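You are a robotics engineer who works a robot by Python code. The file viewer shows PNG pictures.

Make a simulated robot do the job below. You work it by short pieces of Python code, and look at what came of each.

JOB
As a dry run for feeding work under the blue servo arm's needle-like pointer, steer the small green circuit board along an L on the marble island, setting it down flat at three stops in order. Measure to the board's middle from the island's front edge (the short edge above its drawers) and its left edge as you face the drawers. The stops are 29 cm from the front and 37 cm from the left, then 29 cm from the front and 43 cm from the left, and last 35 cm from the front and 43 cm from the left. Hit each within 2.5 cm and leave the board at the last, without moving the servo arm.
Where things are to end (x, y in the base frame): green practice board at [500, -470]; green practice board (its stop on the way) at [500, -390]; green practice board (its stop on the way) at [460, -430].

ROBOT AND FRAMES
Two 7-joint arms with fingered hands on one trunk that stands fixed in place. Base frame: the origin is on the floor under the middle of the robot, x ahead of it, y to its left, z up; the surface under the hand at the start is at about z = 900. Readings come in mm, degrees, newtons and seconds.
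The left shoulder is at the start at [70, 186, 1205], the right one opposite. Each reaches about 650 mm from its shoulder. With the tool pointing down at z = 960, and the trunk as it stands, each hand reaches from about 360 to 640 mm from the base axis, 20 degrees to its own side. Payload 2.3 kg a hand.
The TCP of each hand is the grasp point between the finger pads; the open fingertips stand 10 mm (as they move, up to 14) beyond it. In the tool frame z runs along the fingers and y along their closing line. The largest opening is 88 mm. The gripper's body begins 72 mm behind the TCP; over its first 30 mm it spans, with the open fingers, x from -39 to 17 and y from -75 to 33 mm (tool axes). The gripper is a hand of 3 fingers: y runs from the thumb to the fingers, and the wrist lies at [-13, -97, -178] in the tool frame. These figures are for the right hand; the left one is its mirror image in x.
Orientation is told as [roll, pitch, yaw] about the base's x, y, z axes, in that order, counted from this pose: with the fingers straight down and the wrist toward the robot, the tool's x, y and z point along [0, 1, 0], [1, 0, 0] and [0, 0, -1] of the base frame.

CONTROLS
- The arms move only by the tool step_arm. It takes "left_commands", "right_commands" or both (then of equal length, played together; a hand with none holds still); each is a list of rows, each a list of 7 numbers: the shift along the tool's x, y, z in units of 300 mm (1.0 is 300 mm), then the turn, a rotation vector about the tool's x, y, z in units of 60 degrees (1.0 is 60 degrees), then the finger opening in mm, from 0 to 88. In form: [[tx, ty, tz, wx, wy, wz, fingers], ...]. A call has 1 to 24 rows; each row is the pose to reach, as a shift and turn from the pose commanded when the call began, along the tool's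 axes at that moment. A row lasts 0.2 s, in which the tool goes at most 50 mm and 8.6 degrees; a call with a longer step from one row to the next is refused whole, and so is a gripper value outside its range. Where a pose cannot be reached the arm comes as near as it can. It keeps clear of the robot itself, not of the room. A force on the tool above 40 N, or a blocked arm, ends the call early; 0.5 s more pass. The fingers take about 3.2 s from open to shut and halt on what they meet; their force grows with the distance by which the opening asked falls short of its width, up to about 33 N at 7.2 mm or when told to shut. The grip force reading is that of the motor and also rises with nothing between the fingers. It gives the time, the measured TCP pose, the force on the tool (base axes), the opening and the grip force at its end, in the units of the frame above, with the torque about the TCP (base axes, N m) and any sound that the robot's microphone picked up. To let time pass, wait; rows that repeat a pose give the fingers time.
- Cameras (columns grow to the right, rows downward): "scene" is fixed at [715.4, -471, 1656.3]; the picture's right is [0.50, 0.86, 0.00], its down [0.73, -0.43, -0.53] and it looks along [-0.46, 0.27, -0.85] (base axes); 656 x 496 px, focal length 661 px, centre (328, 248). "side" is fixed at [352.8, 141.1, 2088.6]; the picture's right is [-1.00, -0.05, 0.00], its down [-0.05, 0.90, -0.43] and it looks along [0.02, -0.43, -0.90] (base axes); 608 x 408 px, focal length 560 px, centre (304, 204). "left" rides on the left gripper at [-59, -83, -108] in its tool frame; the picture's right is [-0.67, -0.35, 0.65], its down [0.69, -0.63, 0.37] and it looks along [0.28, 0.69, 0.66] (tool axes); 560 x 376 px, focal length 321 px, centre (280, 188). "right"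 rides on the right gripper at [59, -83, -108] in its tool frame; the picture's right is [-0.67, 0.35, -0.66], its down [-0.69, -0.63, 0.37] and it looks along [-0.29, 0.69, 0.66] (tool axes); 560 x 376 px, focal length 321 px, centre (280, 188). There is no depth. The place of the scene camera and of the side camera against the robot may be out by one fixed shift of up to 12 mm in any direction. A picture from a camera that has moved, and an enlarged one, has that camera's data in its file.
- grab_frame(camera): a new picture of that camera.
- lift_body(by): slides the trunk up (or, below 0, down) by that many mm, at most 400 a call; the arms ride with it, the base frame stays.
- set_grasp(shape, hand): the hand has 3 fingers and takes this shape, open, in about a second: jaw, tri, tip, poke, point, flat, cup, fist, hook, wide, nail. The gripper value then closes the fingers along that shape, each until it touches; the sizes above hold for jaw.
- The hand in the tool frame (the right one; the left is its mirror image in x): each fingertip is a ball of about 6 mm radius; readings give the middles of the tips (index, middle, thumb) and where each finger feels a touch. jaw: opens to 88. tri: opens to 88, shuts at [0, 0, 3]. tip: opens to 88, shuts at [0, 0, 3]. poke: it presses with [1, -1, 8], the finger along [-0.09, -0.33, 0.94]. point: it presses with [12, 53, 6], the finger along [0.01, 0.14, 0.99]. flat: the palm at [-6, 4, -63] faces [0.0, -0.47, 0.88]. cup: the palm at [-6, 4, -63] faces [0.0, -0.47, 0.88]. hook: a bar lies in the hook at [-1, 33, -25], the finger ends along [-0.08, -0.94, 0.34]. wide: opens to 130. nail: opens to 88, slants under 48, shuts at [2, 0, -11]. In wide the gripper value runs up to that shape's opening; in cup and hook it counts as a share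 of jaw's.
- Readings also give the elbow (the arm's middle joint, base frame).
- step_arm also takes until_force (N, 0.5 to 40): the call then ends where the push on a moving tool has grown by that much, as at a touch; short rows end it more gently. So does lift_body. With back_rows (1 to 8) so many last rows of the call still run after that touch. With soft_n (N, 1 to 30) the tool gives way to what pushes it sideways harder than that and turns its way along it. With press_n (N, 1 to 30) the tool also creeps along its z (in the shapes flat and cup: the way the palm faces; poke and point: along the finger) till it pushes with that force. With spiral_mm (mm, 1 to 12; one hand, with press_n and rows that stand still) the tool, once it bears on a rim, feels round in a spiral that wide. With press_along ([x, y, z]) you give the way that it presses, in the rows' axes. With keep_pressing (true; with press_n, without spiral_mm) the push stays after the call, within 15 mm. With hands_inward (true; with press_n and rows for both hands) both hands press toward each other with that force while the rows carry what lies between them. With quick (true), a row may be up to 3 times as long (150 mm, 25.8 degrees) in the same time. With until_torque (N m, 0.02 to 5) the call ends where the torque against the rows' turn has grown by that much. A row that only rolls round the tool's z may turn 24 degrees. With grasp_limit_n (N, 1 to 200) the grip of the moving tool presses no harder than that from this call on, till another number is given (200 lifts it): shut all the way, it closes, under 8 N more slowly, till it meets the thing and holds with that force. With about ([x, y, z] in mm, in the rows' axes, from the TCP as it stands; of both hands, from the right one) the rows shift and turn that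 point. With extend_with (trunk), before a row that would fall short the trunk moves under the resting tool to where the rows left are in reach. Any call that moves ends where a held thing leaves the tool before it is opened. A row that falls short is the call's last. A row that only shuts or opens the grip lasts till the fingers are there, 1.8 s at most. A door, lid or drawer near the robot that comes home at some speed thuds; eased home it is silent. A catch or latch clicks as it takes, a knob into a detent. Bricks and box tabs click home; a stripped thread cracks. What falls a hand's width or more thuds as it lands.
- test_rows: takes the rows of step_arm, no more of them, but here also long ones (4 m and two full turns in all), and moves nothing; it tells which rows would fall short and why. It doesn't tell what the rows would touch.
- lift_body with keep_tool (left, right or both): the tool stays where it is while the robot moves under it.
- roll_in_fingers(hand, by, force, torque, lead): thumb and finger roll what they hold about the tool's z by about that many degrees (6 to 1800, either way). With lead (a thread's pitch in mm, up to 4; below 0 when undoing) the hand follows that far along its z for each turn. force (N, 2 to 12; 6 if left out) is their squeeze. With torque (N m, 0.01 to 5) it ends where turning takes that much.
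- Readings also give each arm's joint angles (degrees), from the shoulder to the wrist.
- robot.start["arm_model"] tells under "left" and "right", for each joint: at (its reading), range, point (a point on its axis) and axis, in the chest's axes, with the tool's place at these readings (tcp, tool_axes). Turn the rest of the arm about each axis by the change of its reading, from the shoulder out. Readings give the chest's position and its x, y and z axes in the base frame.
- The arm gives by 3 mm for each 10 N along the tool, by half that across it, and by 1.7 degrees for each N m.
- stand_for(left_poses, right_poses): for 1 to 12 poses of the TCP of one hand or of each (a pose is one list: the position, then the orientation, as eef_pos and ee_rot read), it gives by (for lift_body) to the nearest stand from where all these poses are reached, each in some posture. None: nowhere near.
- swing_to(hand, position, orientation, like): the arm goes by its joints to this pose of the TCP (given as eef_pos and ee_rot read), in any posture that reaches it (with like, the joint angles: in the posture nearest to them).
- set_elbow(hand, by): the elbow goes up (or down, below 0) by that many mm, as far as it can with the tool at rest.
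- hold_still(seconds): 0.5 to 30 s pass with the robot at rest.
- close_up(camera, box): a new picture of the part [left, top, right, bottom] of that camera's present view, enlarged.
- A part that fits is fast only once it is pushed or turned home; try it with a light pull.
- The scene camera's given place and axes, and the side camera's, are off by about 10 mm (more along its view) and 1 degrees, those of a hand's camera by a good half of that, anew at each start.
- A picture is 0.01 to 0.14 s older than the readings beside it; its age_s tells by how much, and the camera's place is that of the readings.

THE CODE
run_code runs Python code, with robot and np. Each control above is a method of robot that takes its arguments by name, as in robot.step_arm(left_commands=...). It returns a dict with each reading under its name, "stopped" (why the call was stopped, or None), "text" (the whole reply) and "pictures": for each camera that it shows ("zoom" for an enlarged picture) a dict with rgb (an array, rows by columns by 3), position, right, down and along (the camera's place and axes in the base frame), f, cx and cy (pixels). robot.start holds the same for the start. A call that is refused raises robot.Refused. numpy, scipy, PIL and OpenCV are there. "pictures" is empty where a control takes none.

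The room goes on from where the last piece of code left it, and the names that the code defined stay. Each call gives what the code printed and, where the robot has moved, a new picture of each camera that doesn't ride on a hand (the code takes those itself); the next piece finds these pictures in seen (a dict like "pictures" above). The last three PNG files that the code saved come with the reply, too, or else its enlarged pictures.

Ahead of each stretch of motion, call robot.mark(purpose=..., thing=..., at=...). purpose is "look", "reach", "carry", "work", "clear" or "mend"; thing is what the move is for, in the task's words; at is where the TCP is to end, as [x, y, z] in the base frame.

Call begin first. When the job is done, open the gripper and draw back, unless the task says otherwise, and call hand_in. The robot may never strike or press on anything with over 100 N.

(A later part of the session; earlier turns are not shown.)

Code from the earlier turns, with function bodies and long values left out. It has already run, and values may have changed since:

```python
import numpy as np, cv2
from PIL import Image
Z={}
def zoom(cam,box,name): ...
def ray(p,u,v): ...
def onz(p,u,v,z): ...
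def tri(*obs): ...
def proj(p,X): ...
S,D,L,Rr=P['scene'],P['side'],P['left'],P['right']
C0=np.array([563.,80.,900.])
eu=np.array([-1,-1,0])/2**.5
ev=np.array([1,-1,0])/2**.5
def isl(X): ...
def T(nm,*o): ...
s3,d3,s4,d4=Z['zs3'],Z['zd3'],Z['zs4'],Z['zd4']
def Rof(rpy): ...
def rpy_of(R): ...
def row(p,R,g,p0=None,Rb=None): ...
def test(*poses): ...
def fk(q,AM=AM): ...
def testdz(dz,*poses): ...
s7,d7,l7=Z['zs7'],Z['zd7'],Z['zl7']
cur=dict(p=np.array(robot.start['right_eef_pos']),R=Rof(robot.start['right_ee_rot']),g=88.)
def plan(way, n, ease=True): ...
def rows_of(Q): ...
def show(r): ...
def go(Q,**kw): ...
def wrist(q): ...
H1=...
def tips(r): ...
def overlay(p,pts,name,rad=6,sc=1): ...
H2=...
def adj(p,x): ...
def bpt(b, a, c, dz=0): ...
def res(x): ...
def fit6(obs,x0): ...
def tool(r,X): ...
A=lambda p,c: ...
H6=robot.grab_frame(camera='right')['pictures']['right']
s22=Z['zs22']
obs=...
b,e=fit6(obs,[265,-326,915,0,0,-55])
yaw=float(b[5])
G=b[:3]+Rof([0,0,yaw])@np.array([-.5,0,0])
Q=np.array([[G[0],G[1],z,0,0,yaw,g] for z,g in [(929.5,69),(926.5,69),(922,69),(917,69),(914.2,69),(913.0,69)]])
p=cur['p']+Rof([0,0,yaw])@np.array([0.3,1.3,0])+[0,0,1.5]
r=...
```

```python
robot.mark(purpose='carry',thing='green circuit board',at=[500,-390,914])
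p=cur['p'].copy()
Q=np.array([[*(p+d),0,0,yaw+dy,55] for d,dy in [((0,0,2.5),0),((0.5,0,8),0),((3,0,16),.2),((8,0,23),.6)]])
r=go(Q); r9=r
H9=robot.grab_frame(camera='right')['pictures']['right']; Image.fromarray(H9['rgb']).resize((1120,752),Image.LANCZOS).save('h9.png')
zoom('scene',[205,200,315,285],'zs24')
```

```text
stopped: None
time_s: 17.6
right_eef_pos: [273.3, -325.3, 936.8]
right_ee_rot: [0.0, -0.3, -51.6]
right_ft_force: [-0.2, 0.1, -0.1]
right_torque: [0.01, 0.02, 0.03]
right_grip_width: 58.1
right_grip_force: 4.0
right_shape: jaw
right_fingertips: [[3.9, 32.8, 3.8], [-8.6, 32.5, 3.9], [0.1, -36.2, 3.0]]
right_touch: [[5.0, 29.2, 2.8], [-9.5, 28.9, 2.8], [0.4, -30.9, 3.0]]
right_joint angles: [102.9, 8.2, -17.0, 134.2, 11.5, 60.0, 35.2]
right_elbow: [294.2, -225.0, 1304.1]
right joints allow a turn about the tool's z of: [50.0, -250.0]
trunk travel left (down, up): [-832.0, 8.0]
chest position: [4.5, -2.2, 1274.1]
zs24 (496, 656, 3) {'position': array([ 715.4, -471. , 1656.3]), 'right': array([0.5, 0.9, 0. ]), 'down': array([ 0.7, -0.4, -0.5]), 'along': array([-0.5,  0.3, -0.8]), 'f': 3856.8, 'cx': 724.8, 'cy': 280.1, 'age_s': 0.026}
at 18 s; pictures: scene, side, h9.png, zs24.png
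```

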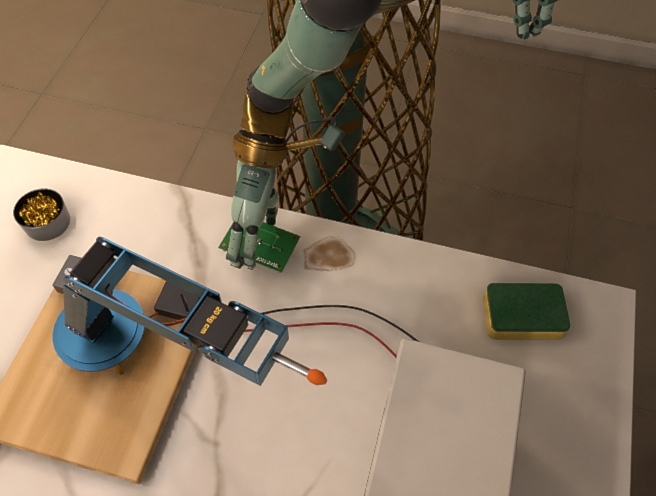

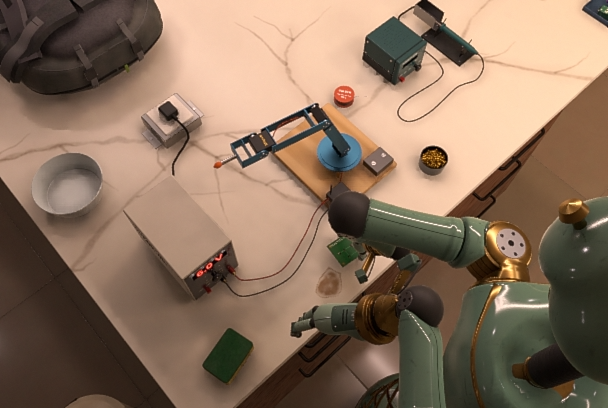

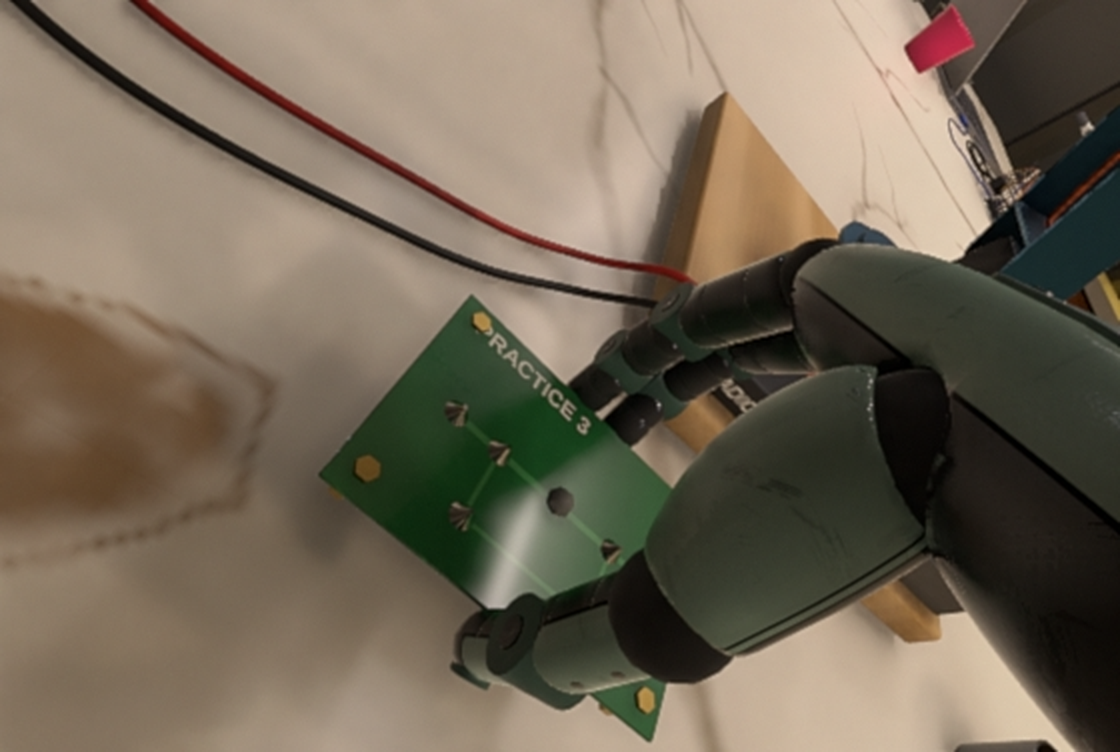

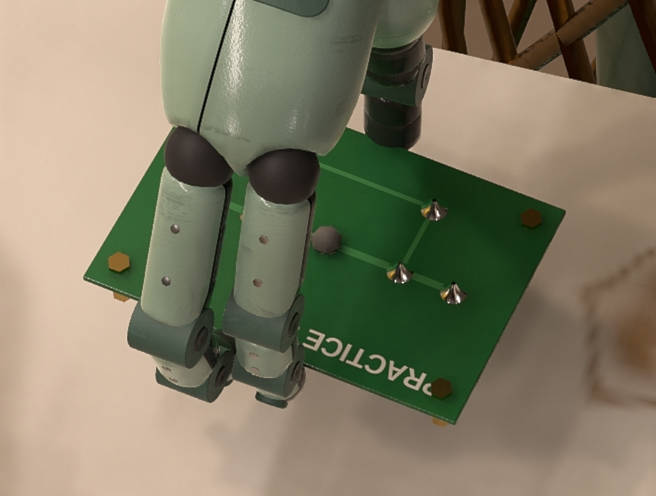

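```python
s24=Z['zs24']
obs=[(H9,'h',ac,np.array(uv)/2,.7) for ac,uv in [((45,30),(472,294)),((45,-30),(318,475)),((-45,-30),(650,742))]]+[(s24,'sc',ac,uv,1.5) for ac,uv in [((45,30),(456,421)),((45,-30),(566,211)),((-45,30),(83,277))]]
b,e=fit6(obs,[265,-326,935,0,0,-55]);print(b,e,tool(r9,b[:3]))
sc=lambda p:A(p,'sc'); sd=lambda p:A(p,'sd'); hh=lambda p:A(p,'h')
T('tip',(sc(s3),606,405),(sd(d3),61,331))
T('end bot front',(sc(s3),459,243),(sd(d3),236,341))
T('link2 end top front',(sc(s3),190,68),(sd(d3),404,213))
T('link2 end top back',(sc(s3),72,243),(sd(d3),337,109))
T('elbow crossplate front',(sc(s4),282,79),(sd(d4),250,131))
T('pointer 3 views',(sc(S),317,377),(sd(D),217.5,164.5),(hh(Rr),454,75))
T('psu TFR',(sc(s7),190,53),(sd(d7),421,213),(hh(Rr),286,54))
print('psu BFR',isl(onz(hh(Rr),210,130,900)))
T('wood BL',(sc(S),140,480),(hh(H2),361,15.5),(hh(H9),362,46.5))
print('red',[isl(onz(hh(H9),u/2,v/2,902)) for u,v in [(135,0),(250,97),(400,175),(520,238),(600,262)]])
print('black',[isl(onz(hh(H9),u/2,v/2,902)) for u,v in [(18,0),(150,113),(300,186),(450,257),(600,294)]])
print('corner',onz(sc(S),636,290,900))
print('front edge scene',[isl(onz(sc(S),*uv,900)) for uv in [(0,145),(200,191),(420,240),(636,290)]])
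print('left edge scene',[isl(onz(sc(S),*uv,900)) for uv in [(636,290),(632,495)]])
print('front edge side',[isl(onz(sd(D),*uv,900)) for uv in [(236,407),(430,230),(607,68)]])
print('left edge side',[isl(onz(sd(D),*uv,900)) for uv in [(176,407),(0,178)]])
print('front edge hand',[isl(onz(hh(H1),*uv,900)) for uv in [(0,149),(220,325)]])
print('left cam edges',[isl(onz(L,*uv,900)) for uv in [(281,234),(334,5),(559,258)]])
def W(u,v,z): return C0+u*eu+v*ev+[0,0,z-900]
Q=plan([[*W(440,125,942),0,0,-48,55],[*W(392,205,942),0,0,-45.5,55],[*W(378,284,932),0,0,-45,55]],13)
print(np.c_[Q,[isl(q[:3]) for q in Q]]);print(robot.test_rows(right_commands=rows_of(Q))['text'])
```

```text
[ 272.4 -324.2  935.6   -2.7   -0.8  -51.5] [-1.8 -0.9 -1.4 -0.8 -0.3 -0.4 -1.7 -0.4 -1.5 -1.2 -1.  -0.3] [-0.1 -1.4  1.2]
tip [ 553.1 -381.5 1152.5] [0.3, 0.3] isl [333.3 319.3 252.5]
end bot front [ 498.6 -389.1 1137.4] [1.0, 1.0] isl [377.2 286.2 237.4]
link2 end top front [ 444.2 -425.8 1164.1] [0.7, 0.7] isl [441.7 273.7 264.1]
link2 end top back [ 470.1 -464.8 1163.8] [0.8, 0.8] isl [450.9 319.5 263.8]
elbow crossplate front [ 363.9 -480.3 1162.6] [0.3, 0.3] isl [537.  255.4 262.6]
pointer 3 views [ 546.1 -387.1 1151.9] [0.5, 0.5, 0.0] isl [342.2 318.3 251.9]
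psu TFR [ 517.4 -274.2 1051.5] [1.8, 1.1, 1.3] isl [282.7 218.2 151.5]
psu BFR [277.7 226.4   0. ]
wood BL [ 474.3 -569.8  919.7] [1.5, 0.5, 1.1] isl [522.2 396.8  19.7]
red [array([347. , 147.3,   2. ]), array([379.2, 148.5,   2. ]), array([420.4, 166.7,   2. ]), array([463.9, 185.7,   2. ]), array([497.5, 210.4,   2. ])]
black [array([338., 123.,   2.]), array([370. , 121.9,   2. ]), array([403.4, 135.5,   2. ]), array([447.2, 154.1,   2. ]), array([502.7, 195.1,   2. ])]
corner [557.8  80.1 900. ]
front edge scene [array([932.5,   2.2,   0. ]), array([611.7,   0.8,   0. ]), array([291.1,  -3.1,   0. ]), array([ 3.6, -3.8,  0. ])]
left edge scene [array([ 3.6, -3.8,  0. ]), array([ -0. , 261.8,   0. ])]
front edge side [array([92.2, -9.2,  0. ]), array([664. ,  -3.7,   0. ]), array([1359.8,    4.1,    0. ])]
left edge side [array([ 2.7, 70. ,  0. ]), array([ -7.4, 771.3,   0. ])]
front edge hand [array([341.8,  -2.9,   0. ]), array([458.3,  -3.5,   0. ])]
left cam edges [array([0.3, 0.5, 0. ]), array([ -0.5, 499.2,   0. ]), array([350.2,  -0.8,   0. ])]
[[ 282.7 -324.1  938.4    0.     0.   -51.    55.   483.9   87.6   38.4]
 [ 296.6 -321.9  939.7    0.     0.   -50.1   55.   472.6   95.8   39.7]
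 [ 314.2 -320.3  941.1    0.     0.   -49.2   55.   459.   107.1   41.1]
 [ 334.6 -319.5  941.9    0.     0.   -48.2   55.   444.   121.    41.9]
 [ 357.2 -320.6  942.     0.     0.   -47.4   55.   428.8  137.8   42. ]
 [ 381.3 -325.4  942.     0.     0.   -46.6   55.   415.1  158.2   42. ]
 [ 405.3 -332.7  942.     0.     0.   -46.    55.   403.3  180.3   42. ]
 [ 427.8 -341.   942.     0.     0.   -45.5   55.   393.3  202.    42. ]
 [ 447.6 -350.1  941.2    0.     0.   -45.3   55.   385.7  222.6   41.2]
 [ 464.9 -361.2  938.9    0.     0.   -45.2   55.   381.3  242.6   38.9]
 [ 479.  -372.2  936.1    0.     0.   -45.1   55.   379.1  260.4   36.1]
 [ 489.7 -381.6  933.7    0.     0.   -45.    55.   378.3  274.6   33.7]
 [ 496.5 -388.1  932.     0.     0.   -45.    55.   378.   284.    32. ]]
every row is in reach
right fingertips at the last pose, as now bent (base frame): [[523.0, -408.0, 929.0], [513.0, -418.0, 929.0], [471.0, -363.0, 929.0]]
at 18 s; pictures: scene, side
```

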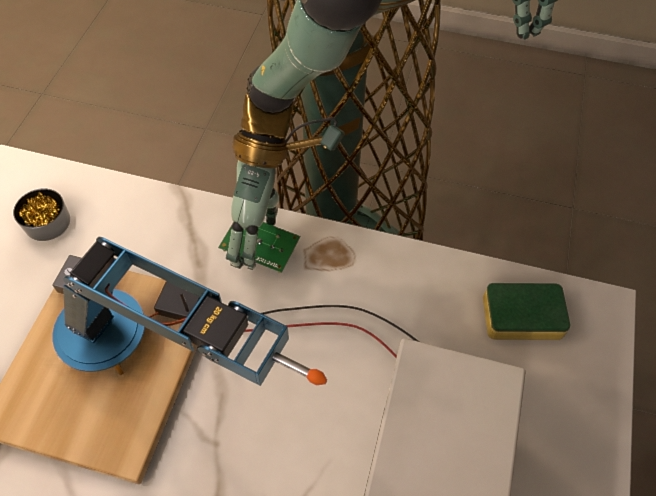

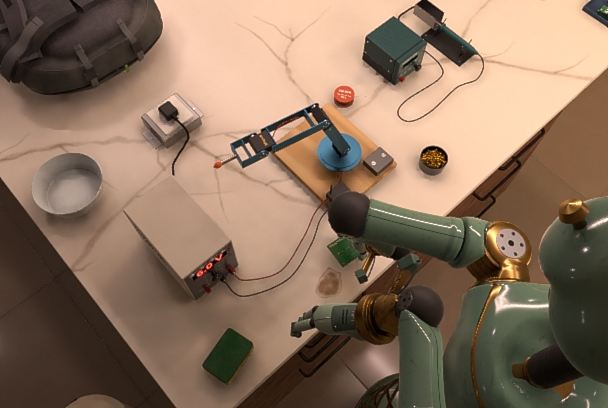

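```python
S1=W(375,289,914.3);S2=W(433,289,914.3);S3=W(433,347.5,914.3);print(S1,S2,S3)
robot.mark(purpose='carry',thing='green circuit board',at=list(map(float,S1)))
Q=plan([[*W(440,125,942),0,0,-48,55],[*W(392,205,942),0,0,-45.5,55],[*W(375,289,928),0,0,-45,55]],13)
r=go(Q); r10=r
H10=robot.grab_frame(camera='right')['pictures']['right']; Image.fromarray(H10['rgb']).resize((1120,752),Image.LANCZOS).save('h10.png')
zoom('scene',[200,320,430,496],'zs25');zoom('side',[200,120,360,270],'zd25')
```

```text
[ 502.2 -389.5  914.3] [ 461.2 -430.5  914.3] [ 502.5 -471.9  914.3]
stopped: None
time_s: 21.2
right_eef_pos: [503.4, -388.7, 928.2]
right_ee_rot: [-0.1, -0.3, -45.0]
right_ft_force: [-0.3, -0.4, -0.1]
right_torque: [0.02, -0.01, -0.02]
right_grip_width: 58.1
right_grip_force: 4.0
right_shape: jaw
right_fingertips: [[3.9, 32.8, 3.8], [-8.6, 32.5, 3.9], [0.1, -36.2, 3.0]]
right_touch: [[4.2, 28.7, 3.0], [-8.4, 29.6, 2.6], [0.1, -31.1, 3.1]]
right_joint angles: [90.2, 9.5, -25.9, 55.9, 18.8, -4.8, 24.0]
right_elbow: [293.5, -235.6, 1251.9]
right joints allow a turn about the tool's z of: [30.0, -50.0]
trunk travel left (down, up): [-832.0, 8.0]
chest position: [7.5, -3.9, 1273.6]
zs25 (496, 656, 3) {'position': array([ 715.4, -471. , 1656.3]), 'right': array([0.5, 0.9, 0. ]), 'down': array([ 0.7, -0.4, -0.5]), 'along': array([-0.5,  0.3, -0.8]), 'f': 1862.6, 'cx': 364.6, 'cy': -202.9, 'age_s': 0.033}
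zd25 (408, 608, 3) {'position': array([ 352.8,  141.1, 2088.6]), 'right': array([-1. , -0.1,  0. ]), 'down': array([-0. ,  0.9, -0.4]), 'along': array([ 0. , -0.4, -0.9]), 'f': 1524.5, 'cx': 369.3, 'cy': 228.5, 'age_s': 0.045}
at 21 s; pictures: scene, side, h10.png, zs25.png, zd25.png
```

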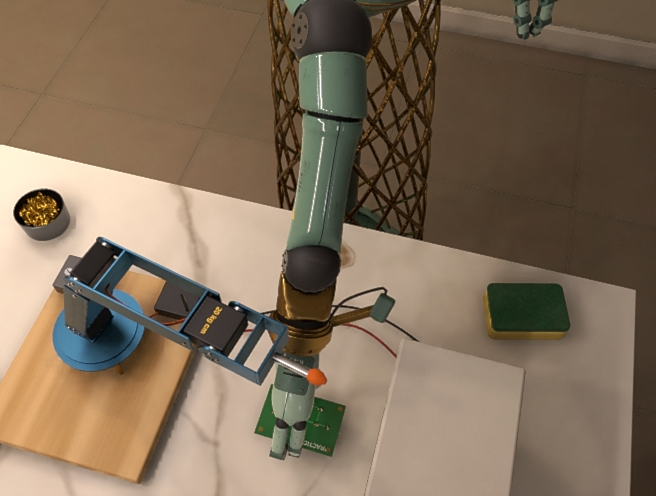

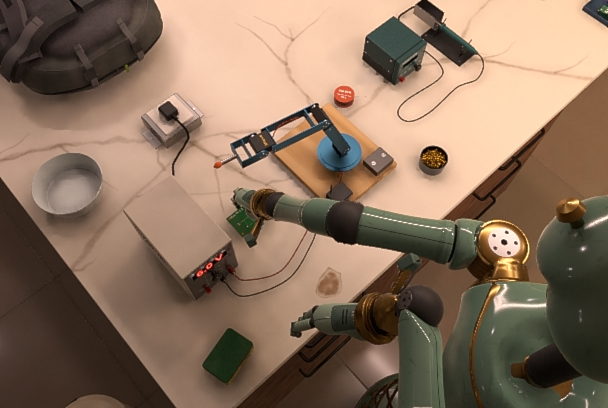

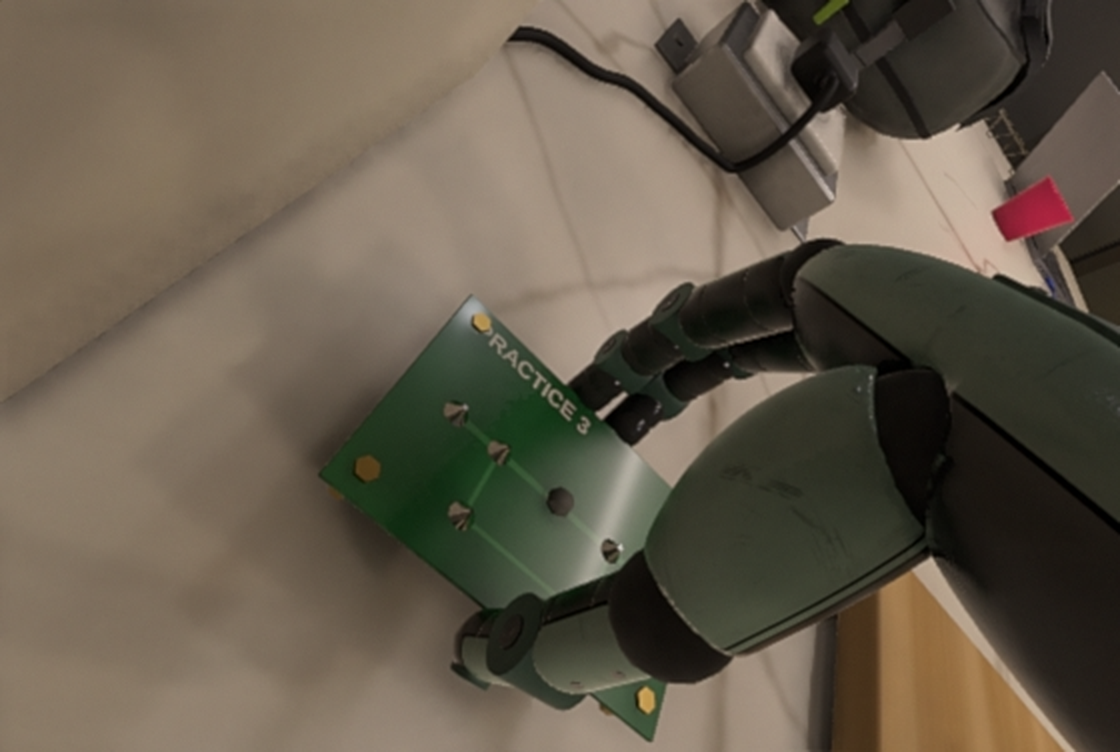

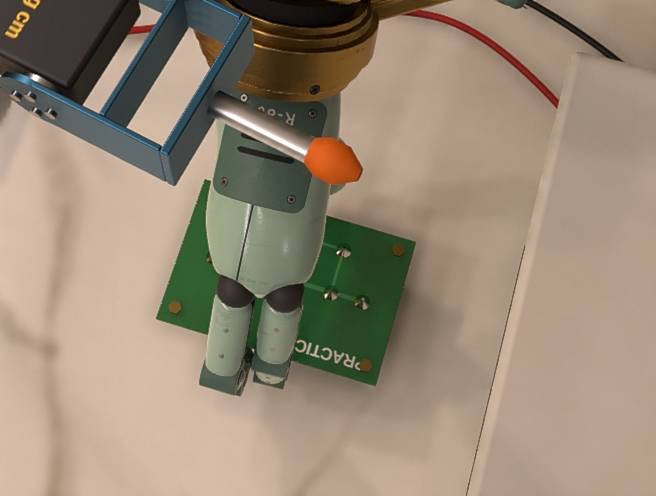

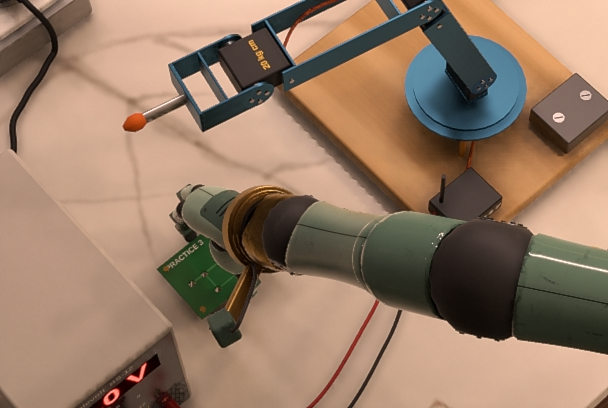

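```python
r=robot.lift_body(by=-160,keep_tool='right'); show(r); r11_=r
H11=robot.grab_frame(camera='right')['pictures']['right']; Image.fromarray(H11['rgb']).resize((1120,752),Image.LANCZOS).save('h11.png')
t=robot.test_rows(right_commands=[[0,0,0,0,0,0,55]]);print(t['text']);print(tips(r))
```

```text
stopped: None
time_s: 24.2
right_eef_pos: [500.5, -389.4, 930.7]
right_ee_rot: [-0.2, -0.3, -45.0]
right_ft_force: [0.3, 0.0, -0.1]
right_torque: [0.01, 0.0, 0.0]
right_grip_width: 58.1
right_grip_force: 4.1
right_shape: jaw
right_fingertips: [[3.9, 32.8, 3.8], [-8.6, 32.5, 3.9], [0.1, -36.2, 3.0]]
right_touch: [[5.4, 29.2, 3.1], [-9.0, 28.6, 3.4], [-0.6, -30.3, 2.8]]
right_joint angles: [123.4, 6.4, -29.0, 76.1, 11.2, -15.8, 19.7]
right_elbow: [269.0, -221.9, 1220.7]
trunk travel left (down, up): [-672.0, 168.0]
chest position: [5.1, -2.9, 1115.8]
every row is in reach
right fingertips at the last pose, as now bent (base frame): [[528.0, -409.0, 926.0], [518.0, -419.0, 926.0], [476.0, -364.0, 925.0]]
[[ 526.5 -409.9  927.1]
 [ 517.4 -418.5  927. ]
 [ 475.  -363.8  927.5]]
at 24 s; pictures: scene, side, h11.png
```

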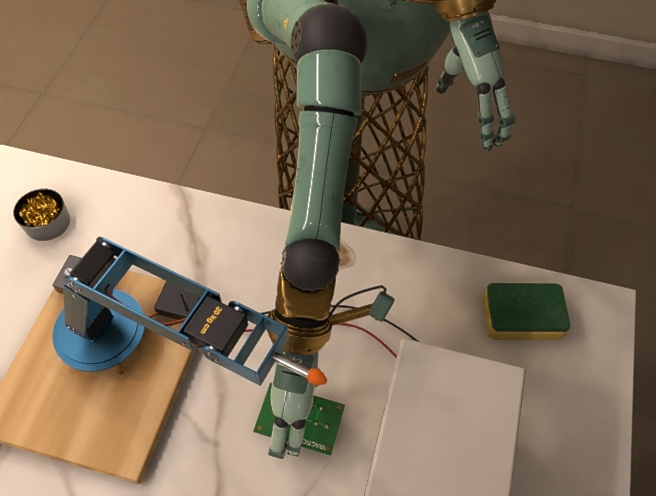

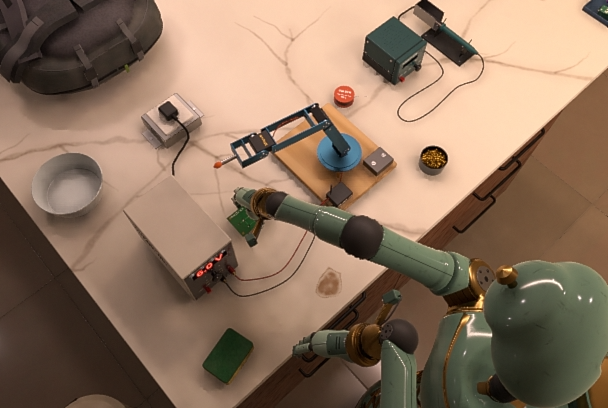

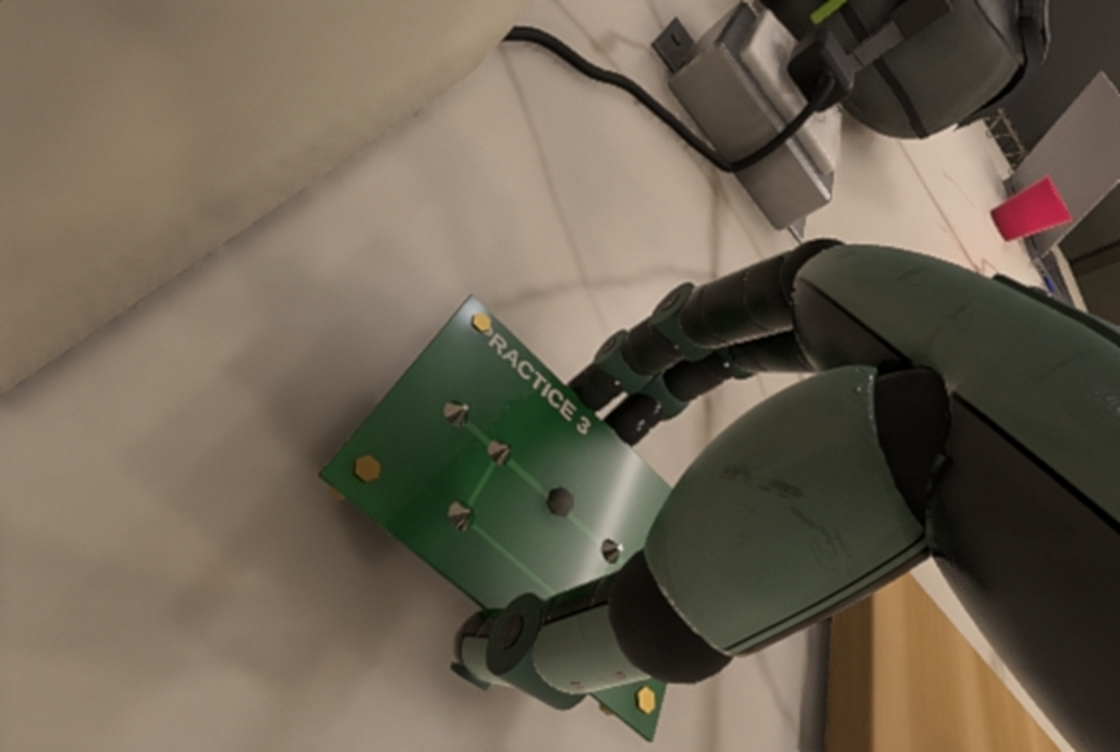

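```python
def settle(r,zt=914.2,g=55,tol=0.6):
    dz=zt-r['right_eef_pos'][2]
    if abs(dz)>tol:
        p=cur['p']+[0,0,dz*0.85]; r=go(np.array([[*p,*rpy_of(cur['R']),g]]))
    return r
Q=np.array([[S1[0],S1[1],z,0,0,-45,55] for z in (924,919.5,916.2,914.5)])
r=go(Q); r=settle(r); r12=r
H12=robot.grab_frame(camera='right')['pictures']['right']; Image.fromarray(H12['rgb']).resize((1120,752),Image.LANCZOS).save('h12.png')
zoom('scene',[235,370,365,470],'zs26')
```

```text
stopped: None
time_s: 25.9
right_eef_pos: [500.9, -389.7, 915.0]
right_ee_rot: [-0.2, -0.2, -45.1]
right_ft_force: [1.2, 0.5, 0.7]
right_torque: [0.02, 0.0, -0.01]
right_grip_width: 58.1
right_grip_force: 4.0
right_shape: jaw
right_fingertips: [[3.9, 32.8, 3.8], [-8.6, 32.5, 3.9], [0.1, -36.2, 3.0]]
right_touch: [[4.0, 29.4, 3.1], [-8.6, 28.5, 2.7], [-0.9, -31.0, 3.5]]
right_joint angles: [121.0, 6.6, -28.4, 75.8, 11.6, -13.8, 20.2]
right_elbow: [273.2, -224.8, 1213.9]
right joints allow a turn about the tool's z of: [50.0, -70.0]
trunk travel left (down, up): [-672.0, 168.0]
chest position: [5.1, -2.9, 1115.8]
stopped: None
time_s: 26.4
right_eef_pos: [501.4, -389.8, 914.8]
right_ee_rot: [-0.2, -0.2, -45.1]
right_ft_force: [0.3, 0.0, 0.0]
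right_torque: [0.01, 0.01, 0.01]
right_grip_width: 58.1
right_grip_force: 3.4
right_shape: jaw
right_fingertips: [[3.9, 32.8, 3.8], [-8.6, 32.5, 3.9], [0.1, -36.2, 3.0]]
right_touch: [[4.8, 29.2, 3.1], [-9.0, 29.0, 3.0], [0.2, -31.1, 2.9]]
right_joint angles: [120.8, 6.7, -28.4, 75.7, 11.6, -13.8, 20.2]
right_elbow: [274.1, -222.4, 1212.7]
right joints allow a turn about the tool's z of: [50.0, -70.0]
trunk travel left (down, up): [-672.0, 168.0]
chest position: [5.1, -2.9, 1115.8]
zs26 (496, 656, 3) {'position': array([ 715.4, -471. , 1656.3]), 'right': array([0.5, 0.9, 0. ]), 'down': array([ 0.7, -0.4, -0.5]), 'along': array([-0.5,  0.3, -0.8]), 'f': 3278.3, 'cx': 466.9, 'cy': -605.1, 'age_s': 0.044}
at 26 s; pictures: scene, side, h12.png, zs26.png
```

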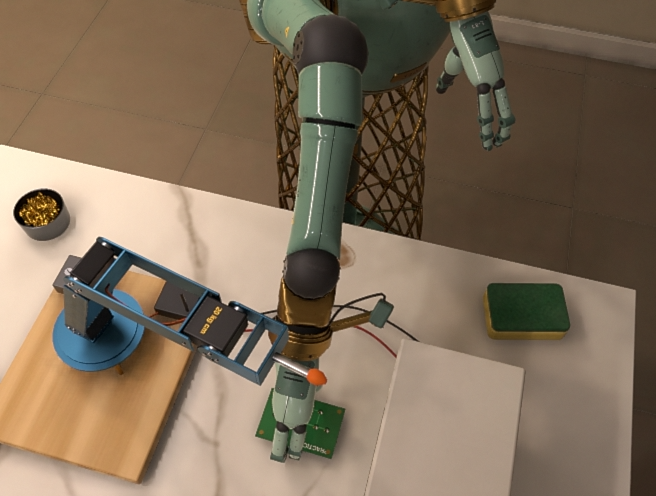

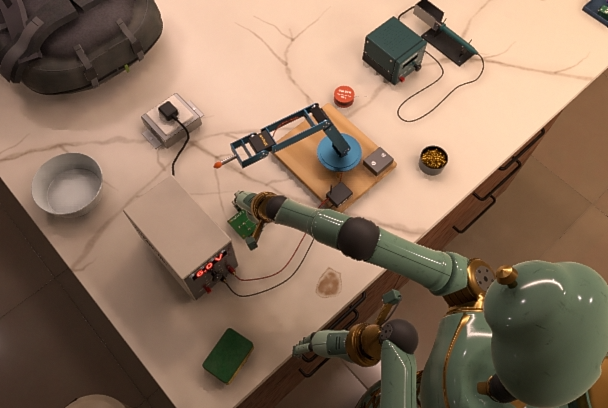

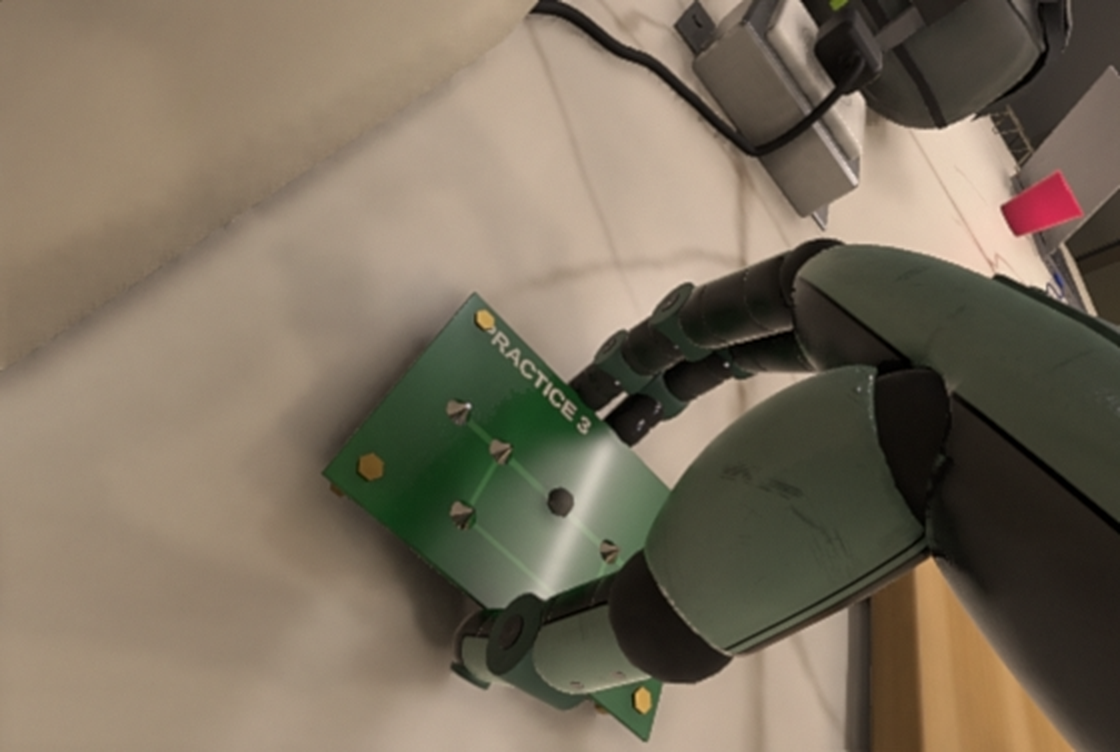

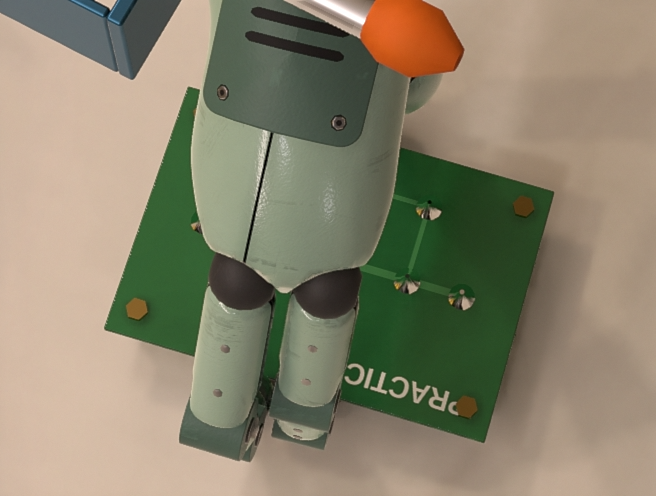

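```python
p=cur['p']+[0,0,-0.4]
r=go(np.array([[*p,0,0,-45,62],[*p,0,0,-45,68]]))
r=robot.hold_still(seconds=1.2); show(r); r13=r
H13=robot.grab_frame(camera='right')['pictures']['right']; Image.fromarray(H13['rgb']).resize((1120,752),Image.LANCZOS).save('h13.png')
zoom('scene',[235,370,365,470],'zs27')
```

```text
stopped: None
time_s: 27.4
right_eef_pos: [501.4, -390.2, 914.3]
right_ee_rot: [-0.2, -0.2, -45.1]
right_ft_force: [0.1, 0.9, 0.6]
right_torque: [0.0, 0.04, 0.0]
right_grip_width: 68.6
right_grip_force: 0.1
right_shape: jaw
right_fingertips: [[4.4, 38.9, 3.0], [-9.0, 40.0, 3.7], [0.3, -40.7, 3.2]]
right_joint angles: [120.7, 6.8, -28.4, 75.5, 11.6, -13.8, 20.2]
right_elbow: [275.2, -225.0, 1210.5]
right joints allow a turn about the tool's z of: [50.0, -70.0]
trunk travel left (down, up): [-672.0, 168.0]
chest position: [5.0, -2.8, 1115.8]
stopped: None
time_s: 28.6
right_eef_pos: [501.4, -390.2, 914.3]
right_ee_rot: [-0.2, -0.2, -45.1]
right_ft_force: [0.7, -0.4, -0.8]
right_mean force: [-0.19, -0.07, 0.25]
right_torque: [0.01, 0.0, 0.01]
right_grip_width: 68.6
right_grip_force: 0.0
right_shape: jaw
right_fingertips: [[5.5, 40.2, 2.5], [-8.6, 40.2, 3.8], [0.3, -40.7, 3.2]]
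right_joint angles: [120.7, 6.8, -28.4, 75.5, 11.6, -13.8, 20.2]
right_elbow: [275.2, -225.0, 1210.5]
trunk travel left (down, up): [-672.0, 168.0]
chest position: [5.0, -2.9, 1115.8]
zs27 (496, 656, 3) {'position': array([ 715.4, -471. , 1656.3]), 'right': array([0.5, 0.9, 0. ]), 'down': array([ 0.7, -0.4, -0.5]), 'along': array([-0.5,  0.3, -0.8]), 'f': 3278.3, 'cx': 466.9, 'cy': -605.1, 'age_s': 0.015}
at 29 s; pictures: scene, side, h13.png, zs27.png
```

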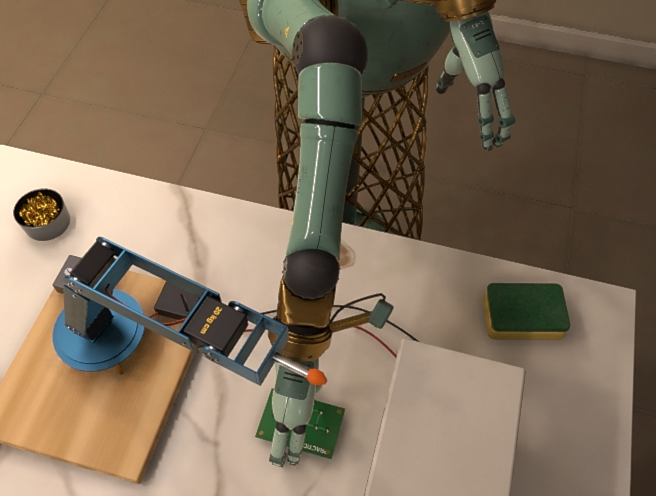

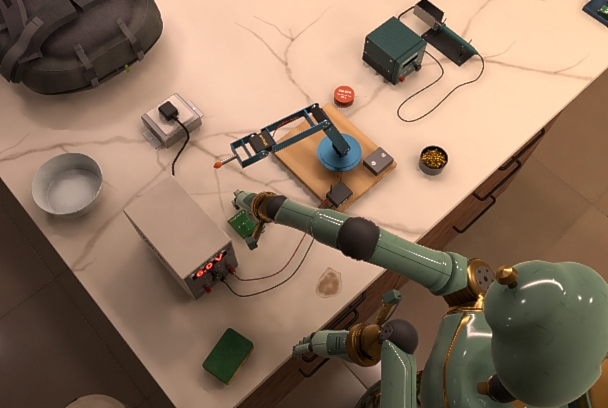

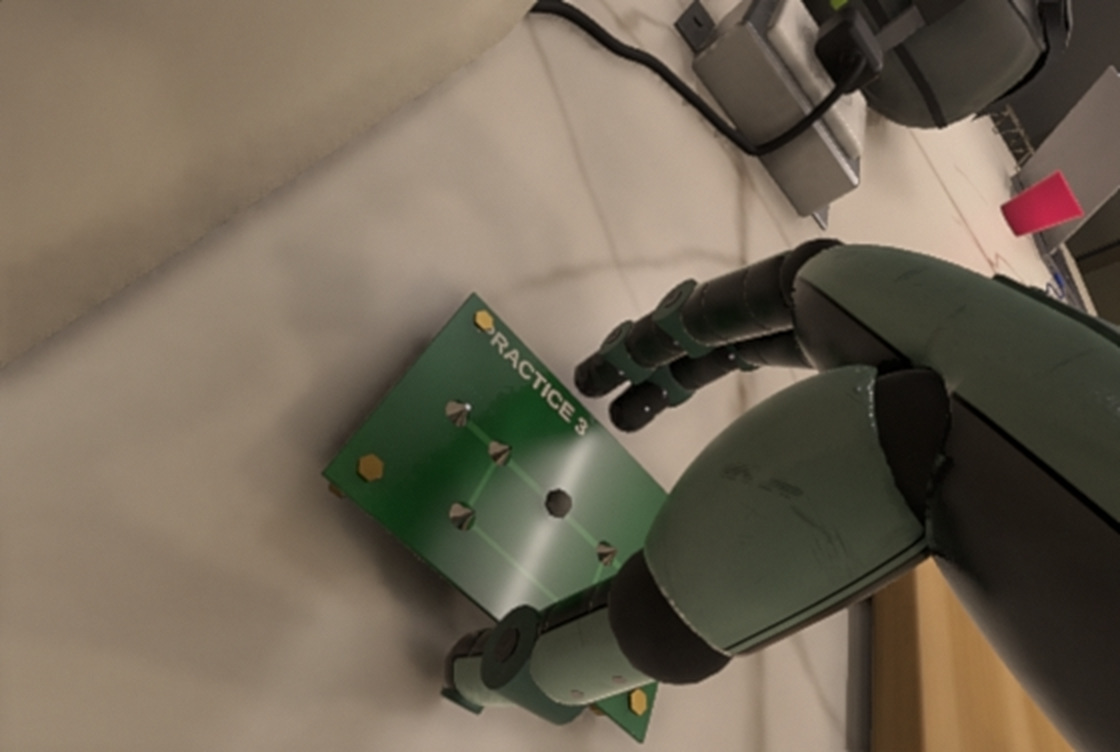

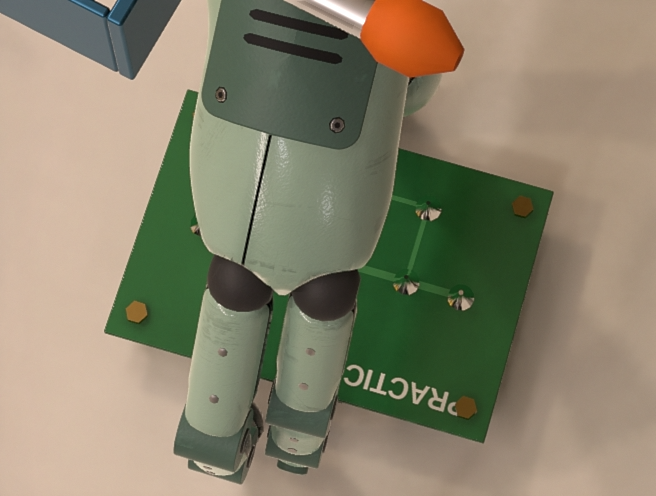

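```python
s27=Z['zs27']
obs=[(H13,'h',ac,np.array(uv)/2,.7) for ac,uv in [((45,30),(474,291)),((45,-30),(321,473)),((-45,-30),(641,742))]]+[(s27,'sc',ac,uv,4) for ac,uv in [((45,30),(484,442)),((45,-30),(554,192)),((-45,30),(104,332)),((-45,-30),(188,89))]]
b,e=fit6(obs,[500,-390,912,0,0,-45]);print('stop 1',b,isl(b[:3])-[2,-2.5,0],e)
robot.mark(purpose='carry',thing='green circuit board',at=list(map(float,S2)))
p=cur['p'].copy()
r=go(np.array([[*p,0,0,-45,55]]*2),grasp_limit_n=4)
def good(r):
    t=r.get('right_touch')
    return r['stopped'] is None and t is not None and len(t)==3 and all(x is not None for x in t) and 1.5<np.mean([x[2] for x in t])<4.2 and r['right_grip_force']>2.5
if good(r):
    zc=p[2]
    Q=np.array([[*W(u,289,zc+dz),0,0,-45,55] for u,dz in [(375,3),(378,9),(388,13),(403,14),(418,13),(429,10),(433,5.5),(433,2.5),(433,0.8)]])
    t=robot.test_rows(right_commands=rows_of(Q)); print(t['text'])
    if 'every row is in reach' in t['text']: r=go(Q)
r14=r
H14=robot.grab_frame(camera='right')['pictures']['right']; Image.fromarray(H14['rgb']).resize((1120,752),Image.LANCZOS).save('h14.png')
zoom('scene',[160,220,400,480],'zs28');zoom('side',[200,100,360,250],'zd28')
```

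```text
stop 1 [ 500.3 -387.6  911.9   -0.2   -0.6  -45. ] [373.  288.8  11.9] [-1.  -0.4 -0.6 -1.  -0.5 -0.9 -1.9 -1.7 -2.1 -1.6 -1.9 -1.5 -2.1 -1.1]
stopped: None
time_s: 29.7
right_eef_pos: [501.6, -390.3, 912.6]
right_ee_rot: [-0.2, -0.2, -45.1]
right_ft_force: [-0.4, -0.3, -0.3]
right_mean force: [0.23, -0.2, -0.04]
right_torque: [0.02, 0.0, 0.0]
right_grip_width: 56.7
right_grip_force: 3.6
right_shape: jaw
right_fingertips: [[5.0, 32.6, 2.3], [-8.9, 34.1, 3.1], [1.0, -36.0, 3.5]]
right_touch: [[5.2, 29.1, 3.1], [-8.6, 28.8, 3.0], [-0.7, -30.9, 3.0]]
right_joint angles: [120.7, 6.8, -28.4, 75.5, 11.6, -13.8, 20.2]
right_elbow: [275.2, -225.0, 1210.5]
right joints allow a turn about the tool's z of: [50.0, -70.0]
trunk travel left (down, up): [-672.0, 168.0]
chest position: [5.1, -2.9, 1115.8]
every row is in reach
right fingertips at the last pose, as now bent (base frame): [[487.0, -450.0, 912.0], [478.0, -461.0, 912.0], [435.0, -405.0, 912.0]]
stopped: None
time_s: 31.8
right_eef_pos: [459.3, -431.2, 915.6]
right_ee_rot: [-0.1, -0.4, -44.9]
right_ft_force: [0.2, -0.2, -1.3]
right_torque: [0.0, 0.0, -0.03]
right_grip_width: 56.5
right_grip_force: 4.3
right_shape: jaw
right_fingertips: [[5.0, 32.6, 2.3], [-8.8, 33.3, 2.6], [1.0, -36.0, 3.5]]
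right_touch: [[5.1, 29.8, 3.0], [-8.6, 29.3, 2.9], [-0.4, -30.5, 2.6]]
right_joint angles: [127.9, 16.5, -28.0, 84.3, 7.3, -6.9, 12.2]
right_elbow: [253.3, -264.1, 1231.9]
right joints allow a turn about the tool's z of: [60.0, -70.0]
trunk travel left (down, up): [-672.0, 168.0]
chest position: [4.8, -3.3, 1115.8]
zs28 (496, 656, 3) {'position': array([ 715.4, -471. , 1656.3]), 'right': array([0.5, 0.9, 0. ]), 'down': array([ 0.7, -0.4, -0.5]), 'along': array([-0.5,  0.3, -0.8]), 'f': 1260.9, 'cx': 419.6, 'cy': 53.4, 'age_s': 0.021}
zd28 (408, 608, 3) {'position': array([ 352.8,  141.1, 2088.6]), 'right': array([-1. , -0.1,  0. ]), 'down': array([-0. ,  0.9, -0.4]), 'along': array([ 0. , -0.4, -0.9]), 'f': 1524.5, 'cx': 369.3, 'cy': 282.9, 'age_s': 0.033}
at 32 s; pictures: scene, side, h14.png, zs28.png, zd28.png
```

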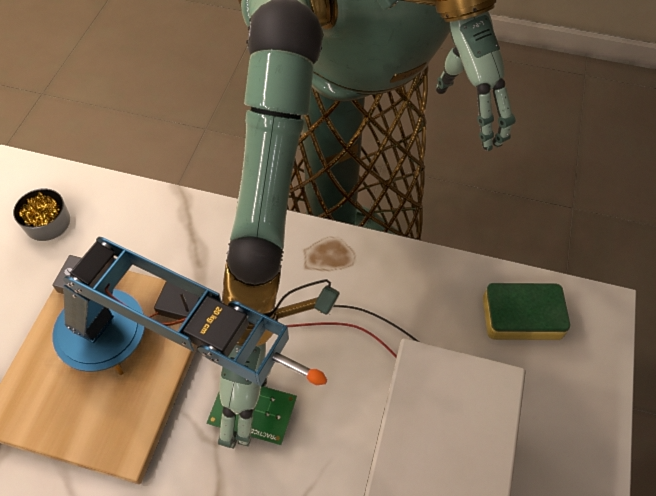

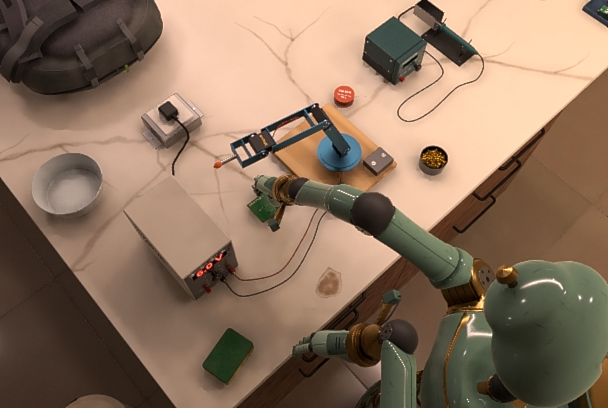

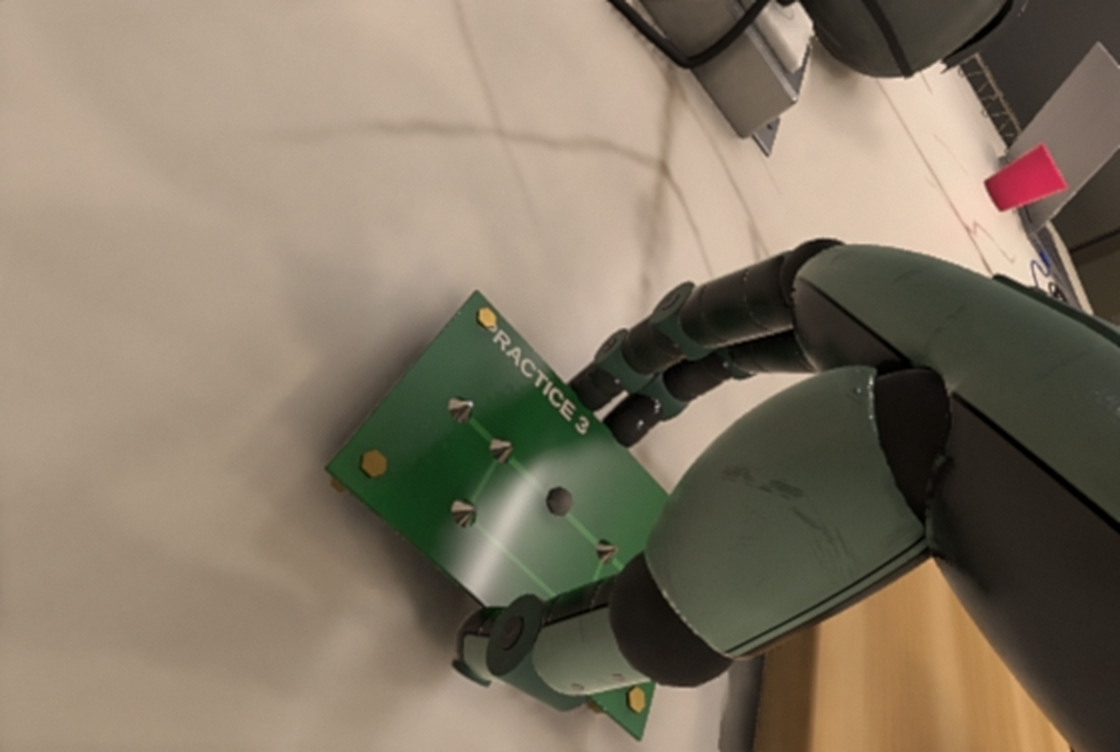

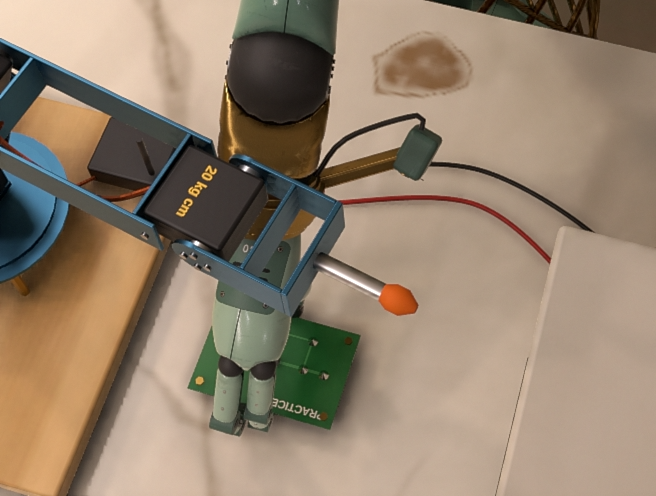

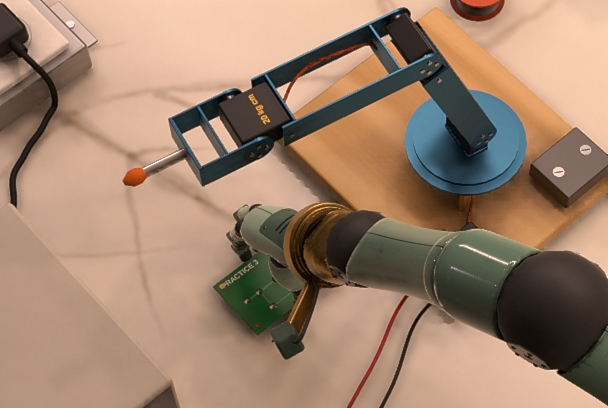

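```python
p=cur['p']+[0,0,-1.1]
r=go(np.array([[*p,0,0,-45,55],[*p,0,0,-45,62],[*p,0,0,-45,68]]))
r=robot.hold_still(seconds=1.2); show(r); r15=r
H15=robot.grab_frame(camera='right')['pictures']['right']; Image.fromarray(H15['rgb']).resize((1120,752),Image.LANCZOS).save('h15.png')
zoom('scene',[190,360,320,460],'zs29')
# clearance of wrist and forearm to the servo arm on the last leg
Q3=np.array([[*W(433,v,p[2]+dz),0,0,-45,55] for v,dz in [(289,3),(292,8),(302,11),(317,11),(332,9),(343,6),(347,3),(347.5,0.8)]])
print(robot.test_rows(right_commands=rows_of(Q3))['text'])
a0,a1=np.array([377,286.,236]),np.array([537,255.,236]);dd=(a1-a0)/np.linalg.norm(a1-a0);nn=np.array([-dd[1],dd[0],0])
def clr(X):
    d_=X-a0;l=np.array([d_@dd,d_@nn,d_[2]]);lo=np.array([0,0,-6]);hi=np.array([190,48,32]);return np.linalg.norm(np.maximum(0,np.maximum(lo-l,l-hi)))
def clear_of(q,slope=38):
    w=isl(wrist(q));out=[clr(w)-30]
    out.append(min(clr(w+s_*np.array([0,-np.cos(np.radians(slope)),np.sin(np.radians(slope))]))-32 for s_ in (15,30,50,80)))
    return np.array(out)
for q in Q3: print(isl(wrist(q)),clear_of(q))
w=isl(wrist([*r['right_eef_pos'],*r['right_ee_rot']]));el=isl(r['right_elbow']);print(w,el,np.degrees(np.arctan2(el[2]-w[2],np.linalg.norm((el-w)[:2]))))
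```

```text
stopped: None
time_s: 33.1
right_eef_pos: [460.7, -432.0, 914.6]
right_ee_rot: [-0.1, -0.4, -44.9]
right_ft_force: [0.6, 0.8, -0.6]
right_mean force: [0.2, 0.18, 0.01]
right_torque: [-0.02, 0.01, -0.01]
right_grip_width: 67.6
right_grip_force: 0.1
right_shape: jaw
right_fingertips: [[4.9, 40.5, 3.1], [-9.3, 39.4, 3.8], [-0.3, -41.2, 1.6]]
right_joint angles: [127.8, 16.5, -28.0, 84.4, 7.4, -6.6, 12.2]
right_elbow: [253.3, -264.1, 1231.9]
right joints allow a turn about the tool's z of: [60.0, -70.0]
trunk travel left (down, up): [-672.0, 168.0]
chest position: [4.7, -3.3, 1115.8]
stopped: None
time_s: 34.3
right_eef_pos: [460.7, -432.0, 914.7]
right_ee_rot: [-0.1, -0.4, -44.9]
right_ft_force: [-0.3, 0.2, 0.0]
right_mean force: [-0.1, 0.06, -0.07]
right_torque: [0.0, 0.0, 0.0]
right_grip_width: 67.7
right_grip_force: 0.0
right_shape: jaw
right_fingertips: [[4.9, 40.5, 3.1], [-9.3, 39.4, 3.8], [-0.3, -41.2, 1.6]]
right_joint angles: [127.8, 16.5, -28.0, 84.4, 7.4, -6.6, 12.2]
right_elbow: [253.3, -264.1, 1231.9]
trunk travel left (down, up): [-672.0, 168.0]
chest position: [4.7, -3.3, 1115.8]
zs29 (496, 656, 3) {'position': array([ 715.4, -471. , 1656.3]), 'right': array([0.5, 0.9, 0. ]), 'down': array([ 0.7, -0.4, -0.5]), 'along': array([-0.5,  0.3, -0.8]), 'f': 3278.3, 'cx': 690.1, 'cy': -555.5, 'age_s': 0.026}
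every row is in reach
right fingertips at the last pose, as now bent (base frame): [[534.0, -497.0, 912.0], [524.0, -507.0, 912.0], [473.0, -443.0, 913.0]]
[446.  192.  194.1] [56.9 62.6]
[446.  195.  199.1] [52.2 58.4]
[446.  205.  202.1] [42.  48.2]
[446.  220.  202.1] [28.7 34. ]
[446.  235.  200.1] [17.5 20.8]
[446.  246.  197.1] [12.  12.5]
[446.  250.  194.1] [12.2 11.1]
[446.  250.5 191.9] [13.8 12.1]
[447.2 191.5 192. ] [462.3  24.3 331.9] 39.80456008431105
at 34 s; pictures: scene, side, h15.png, zs29.png
```

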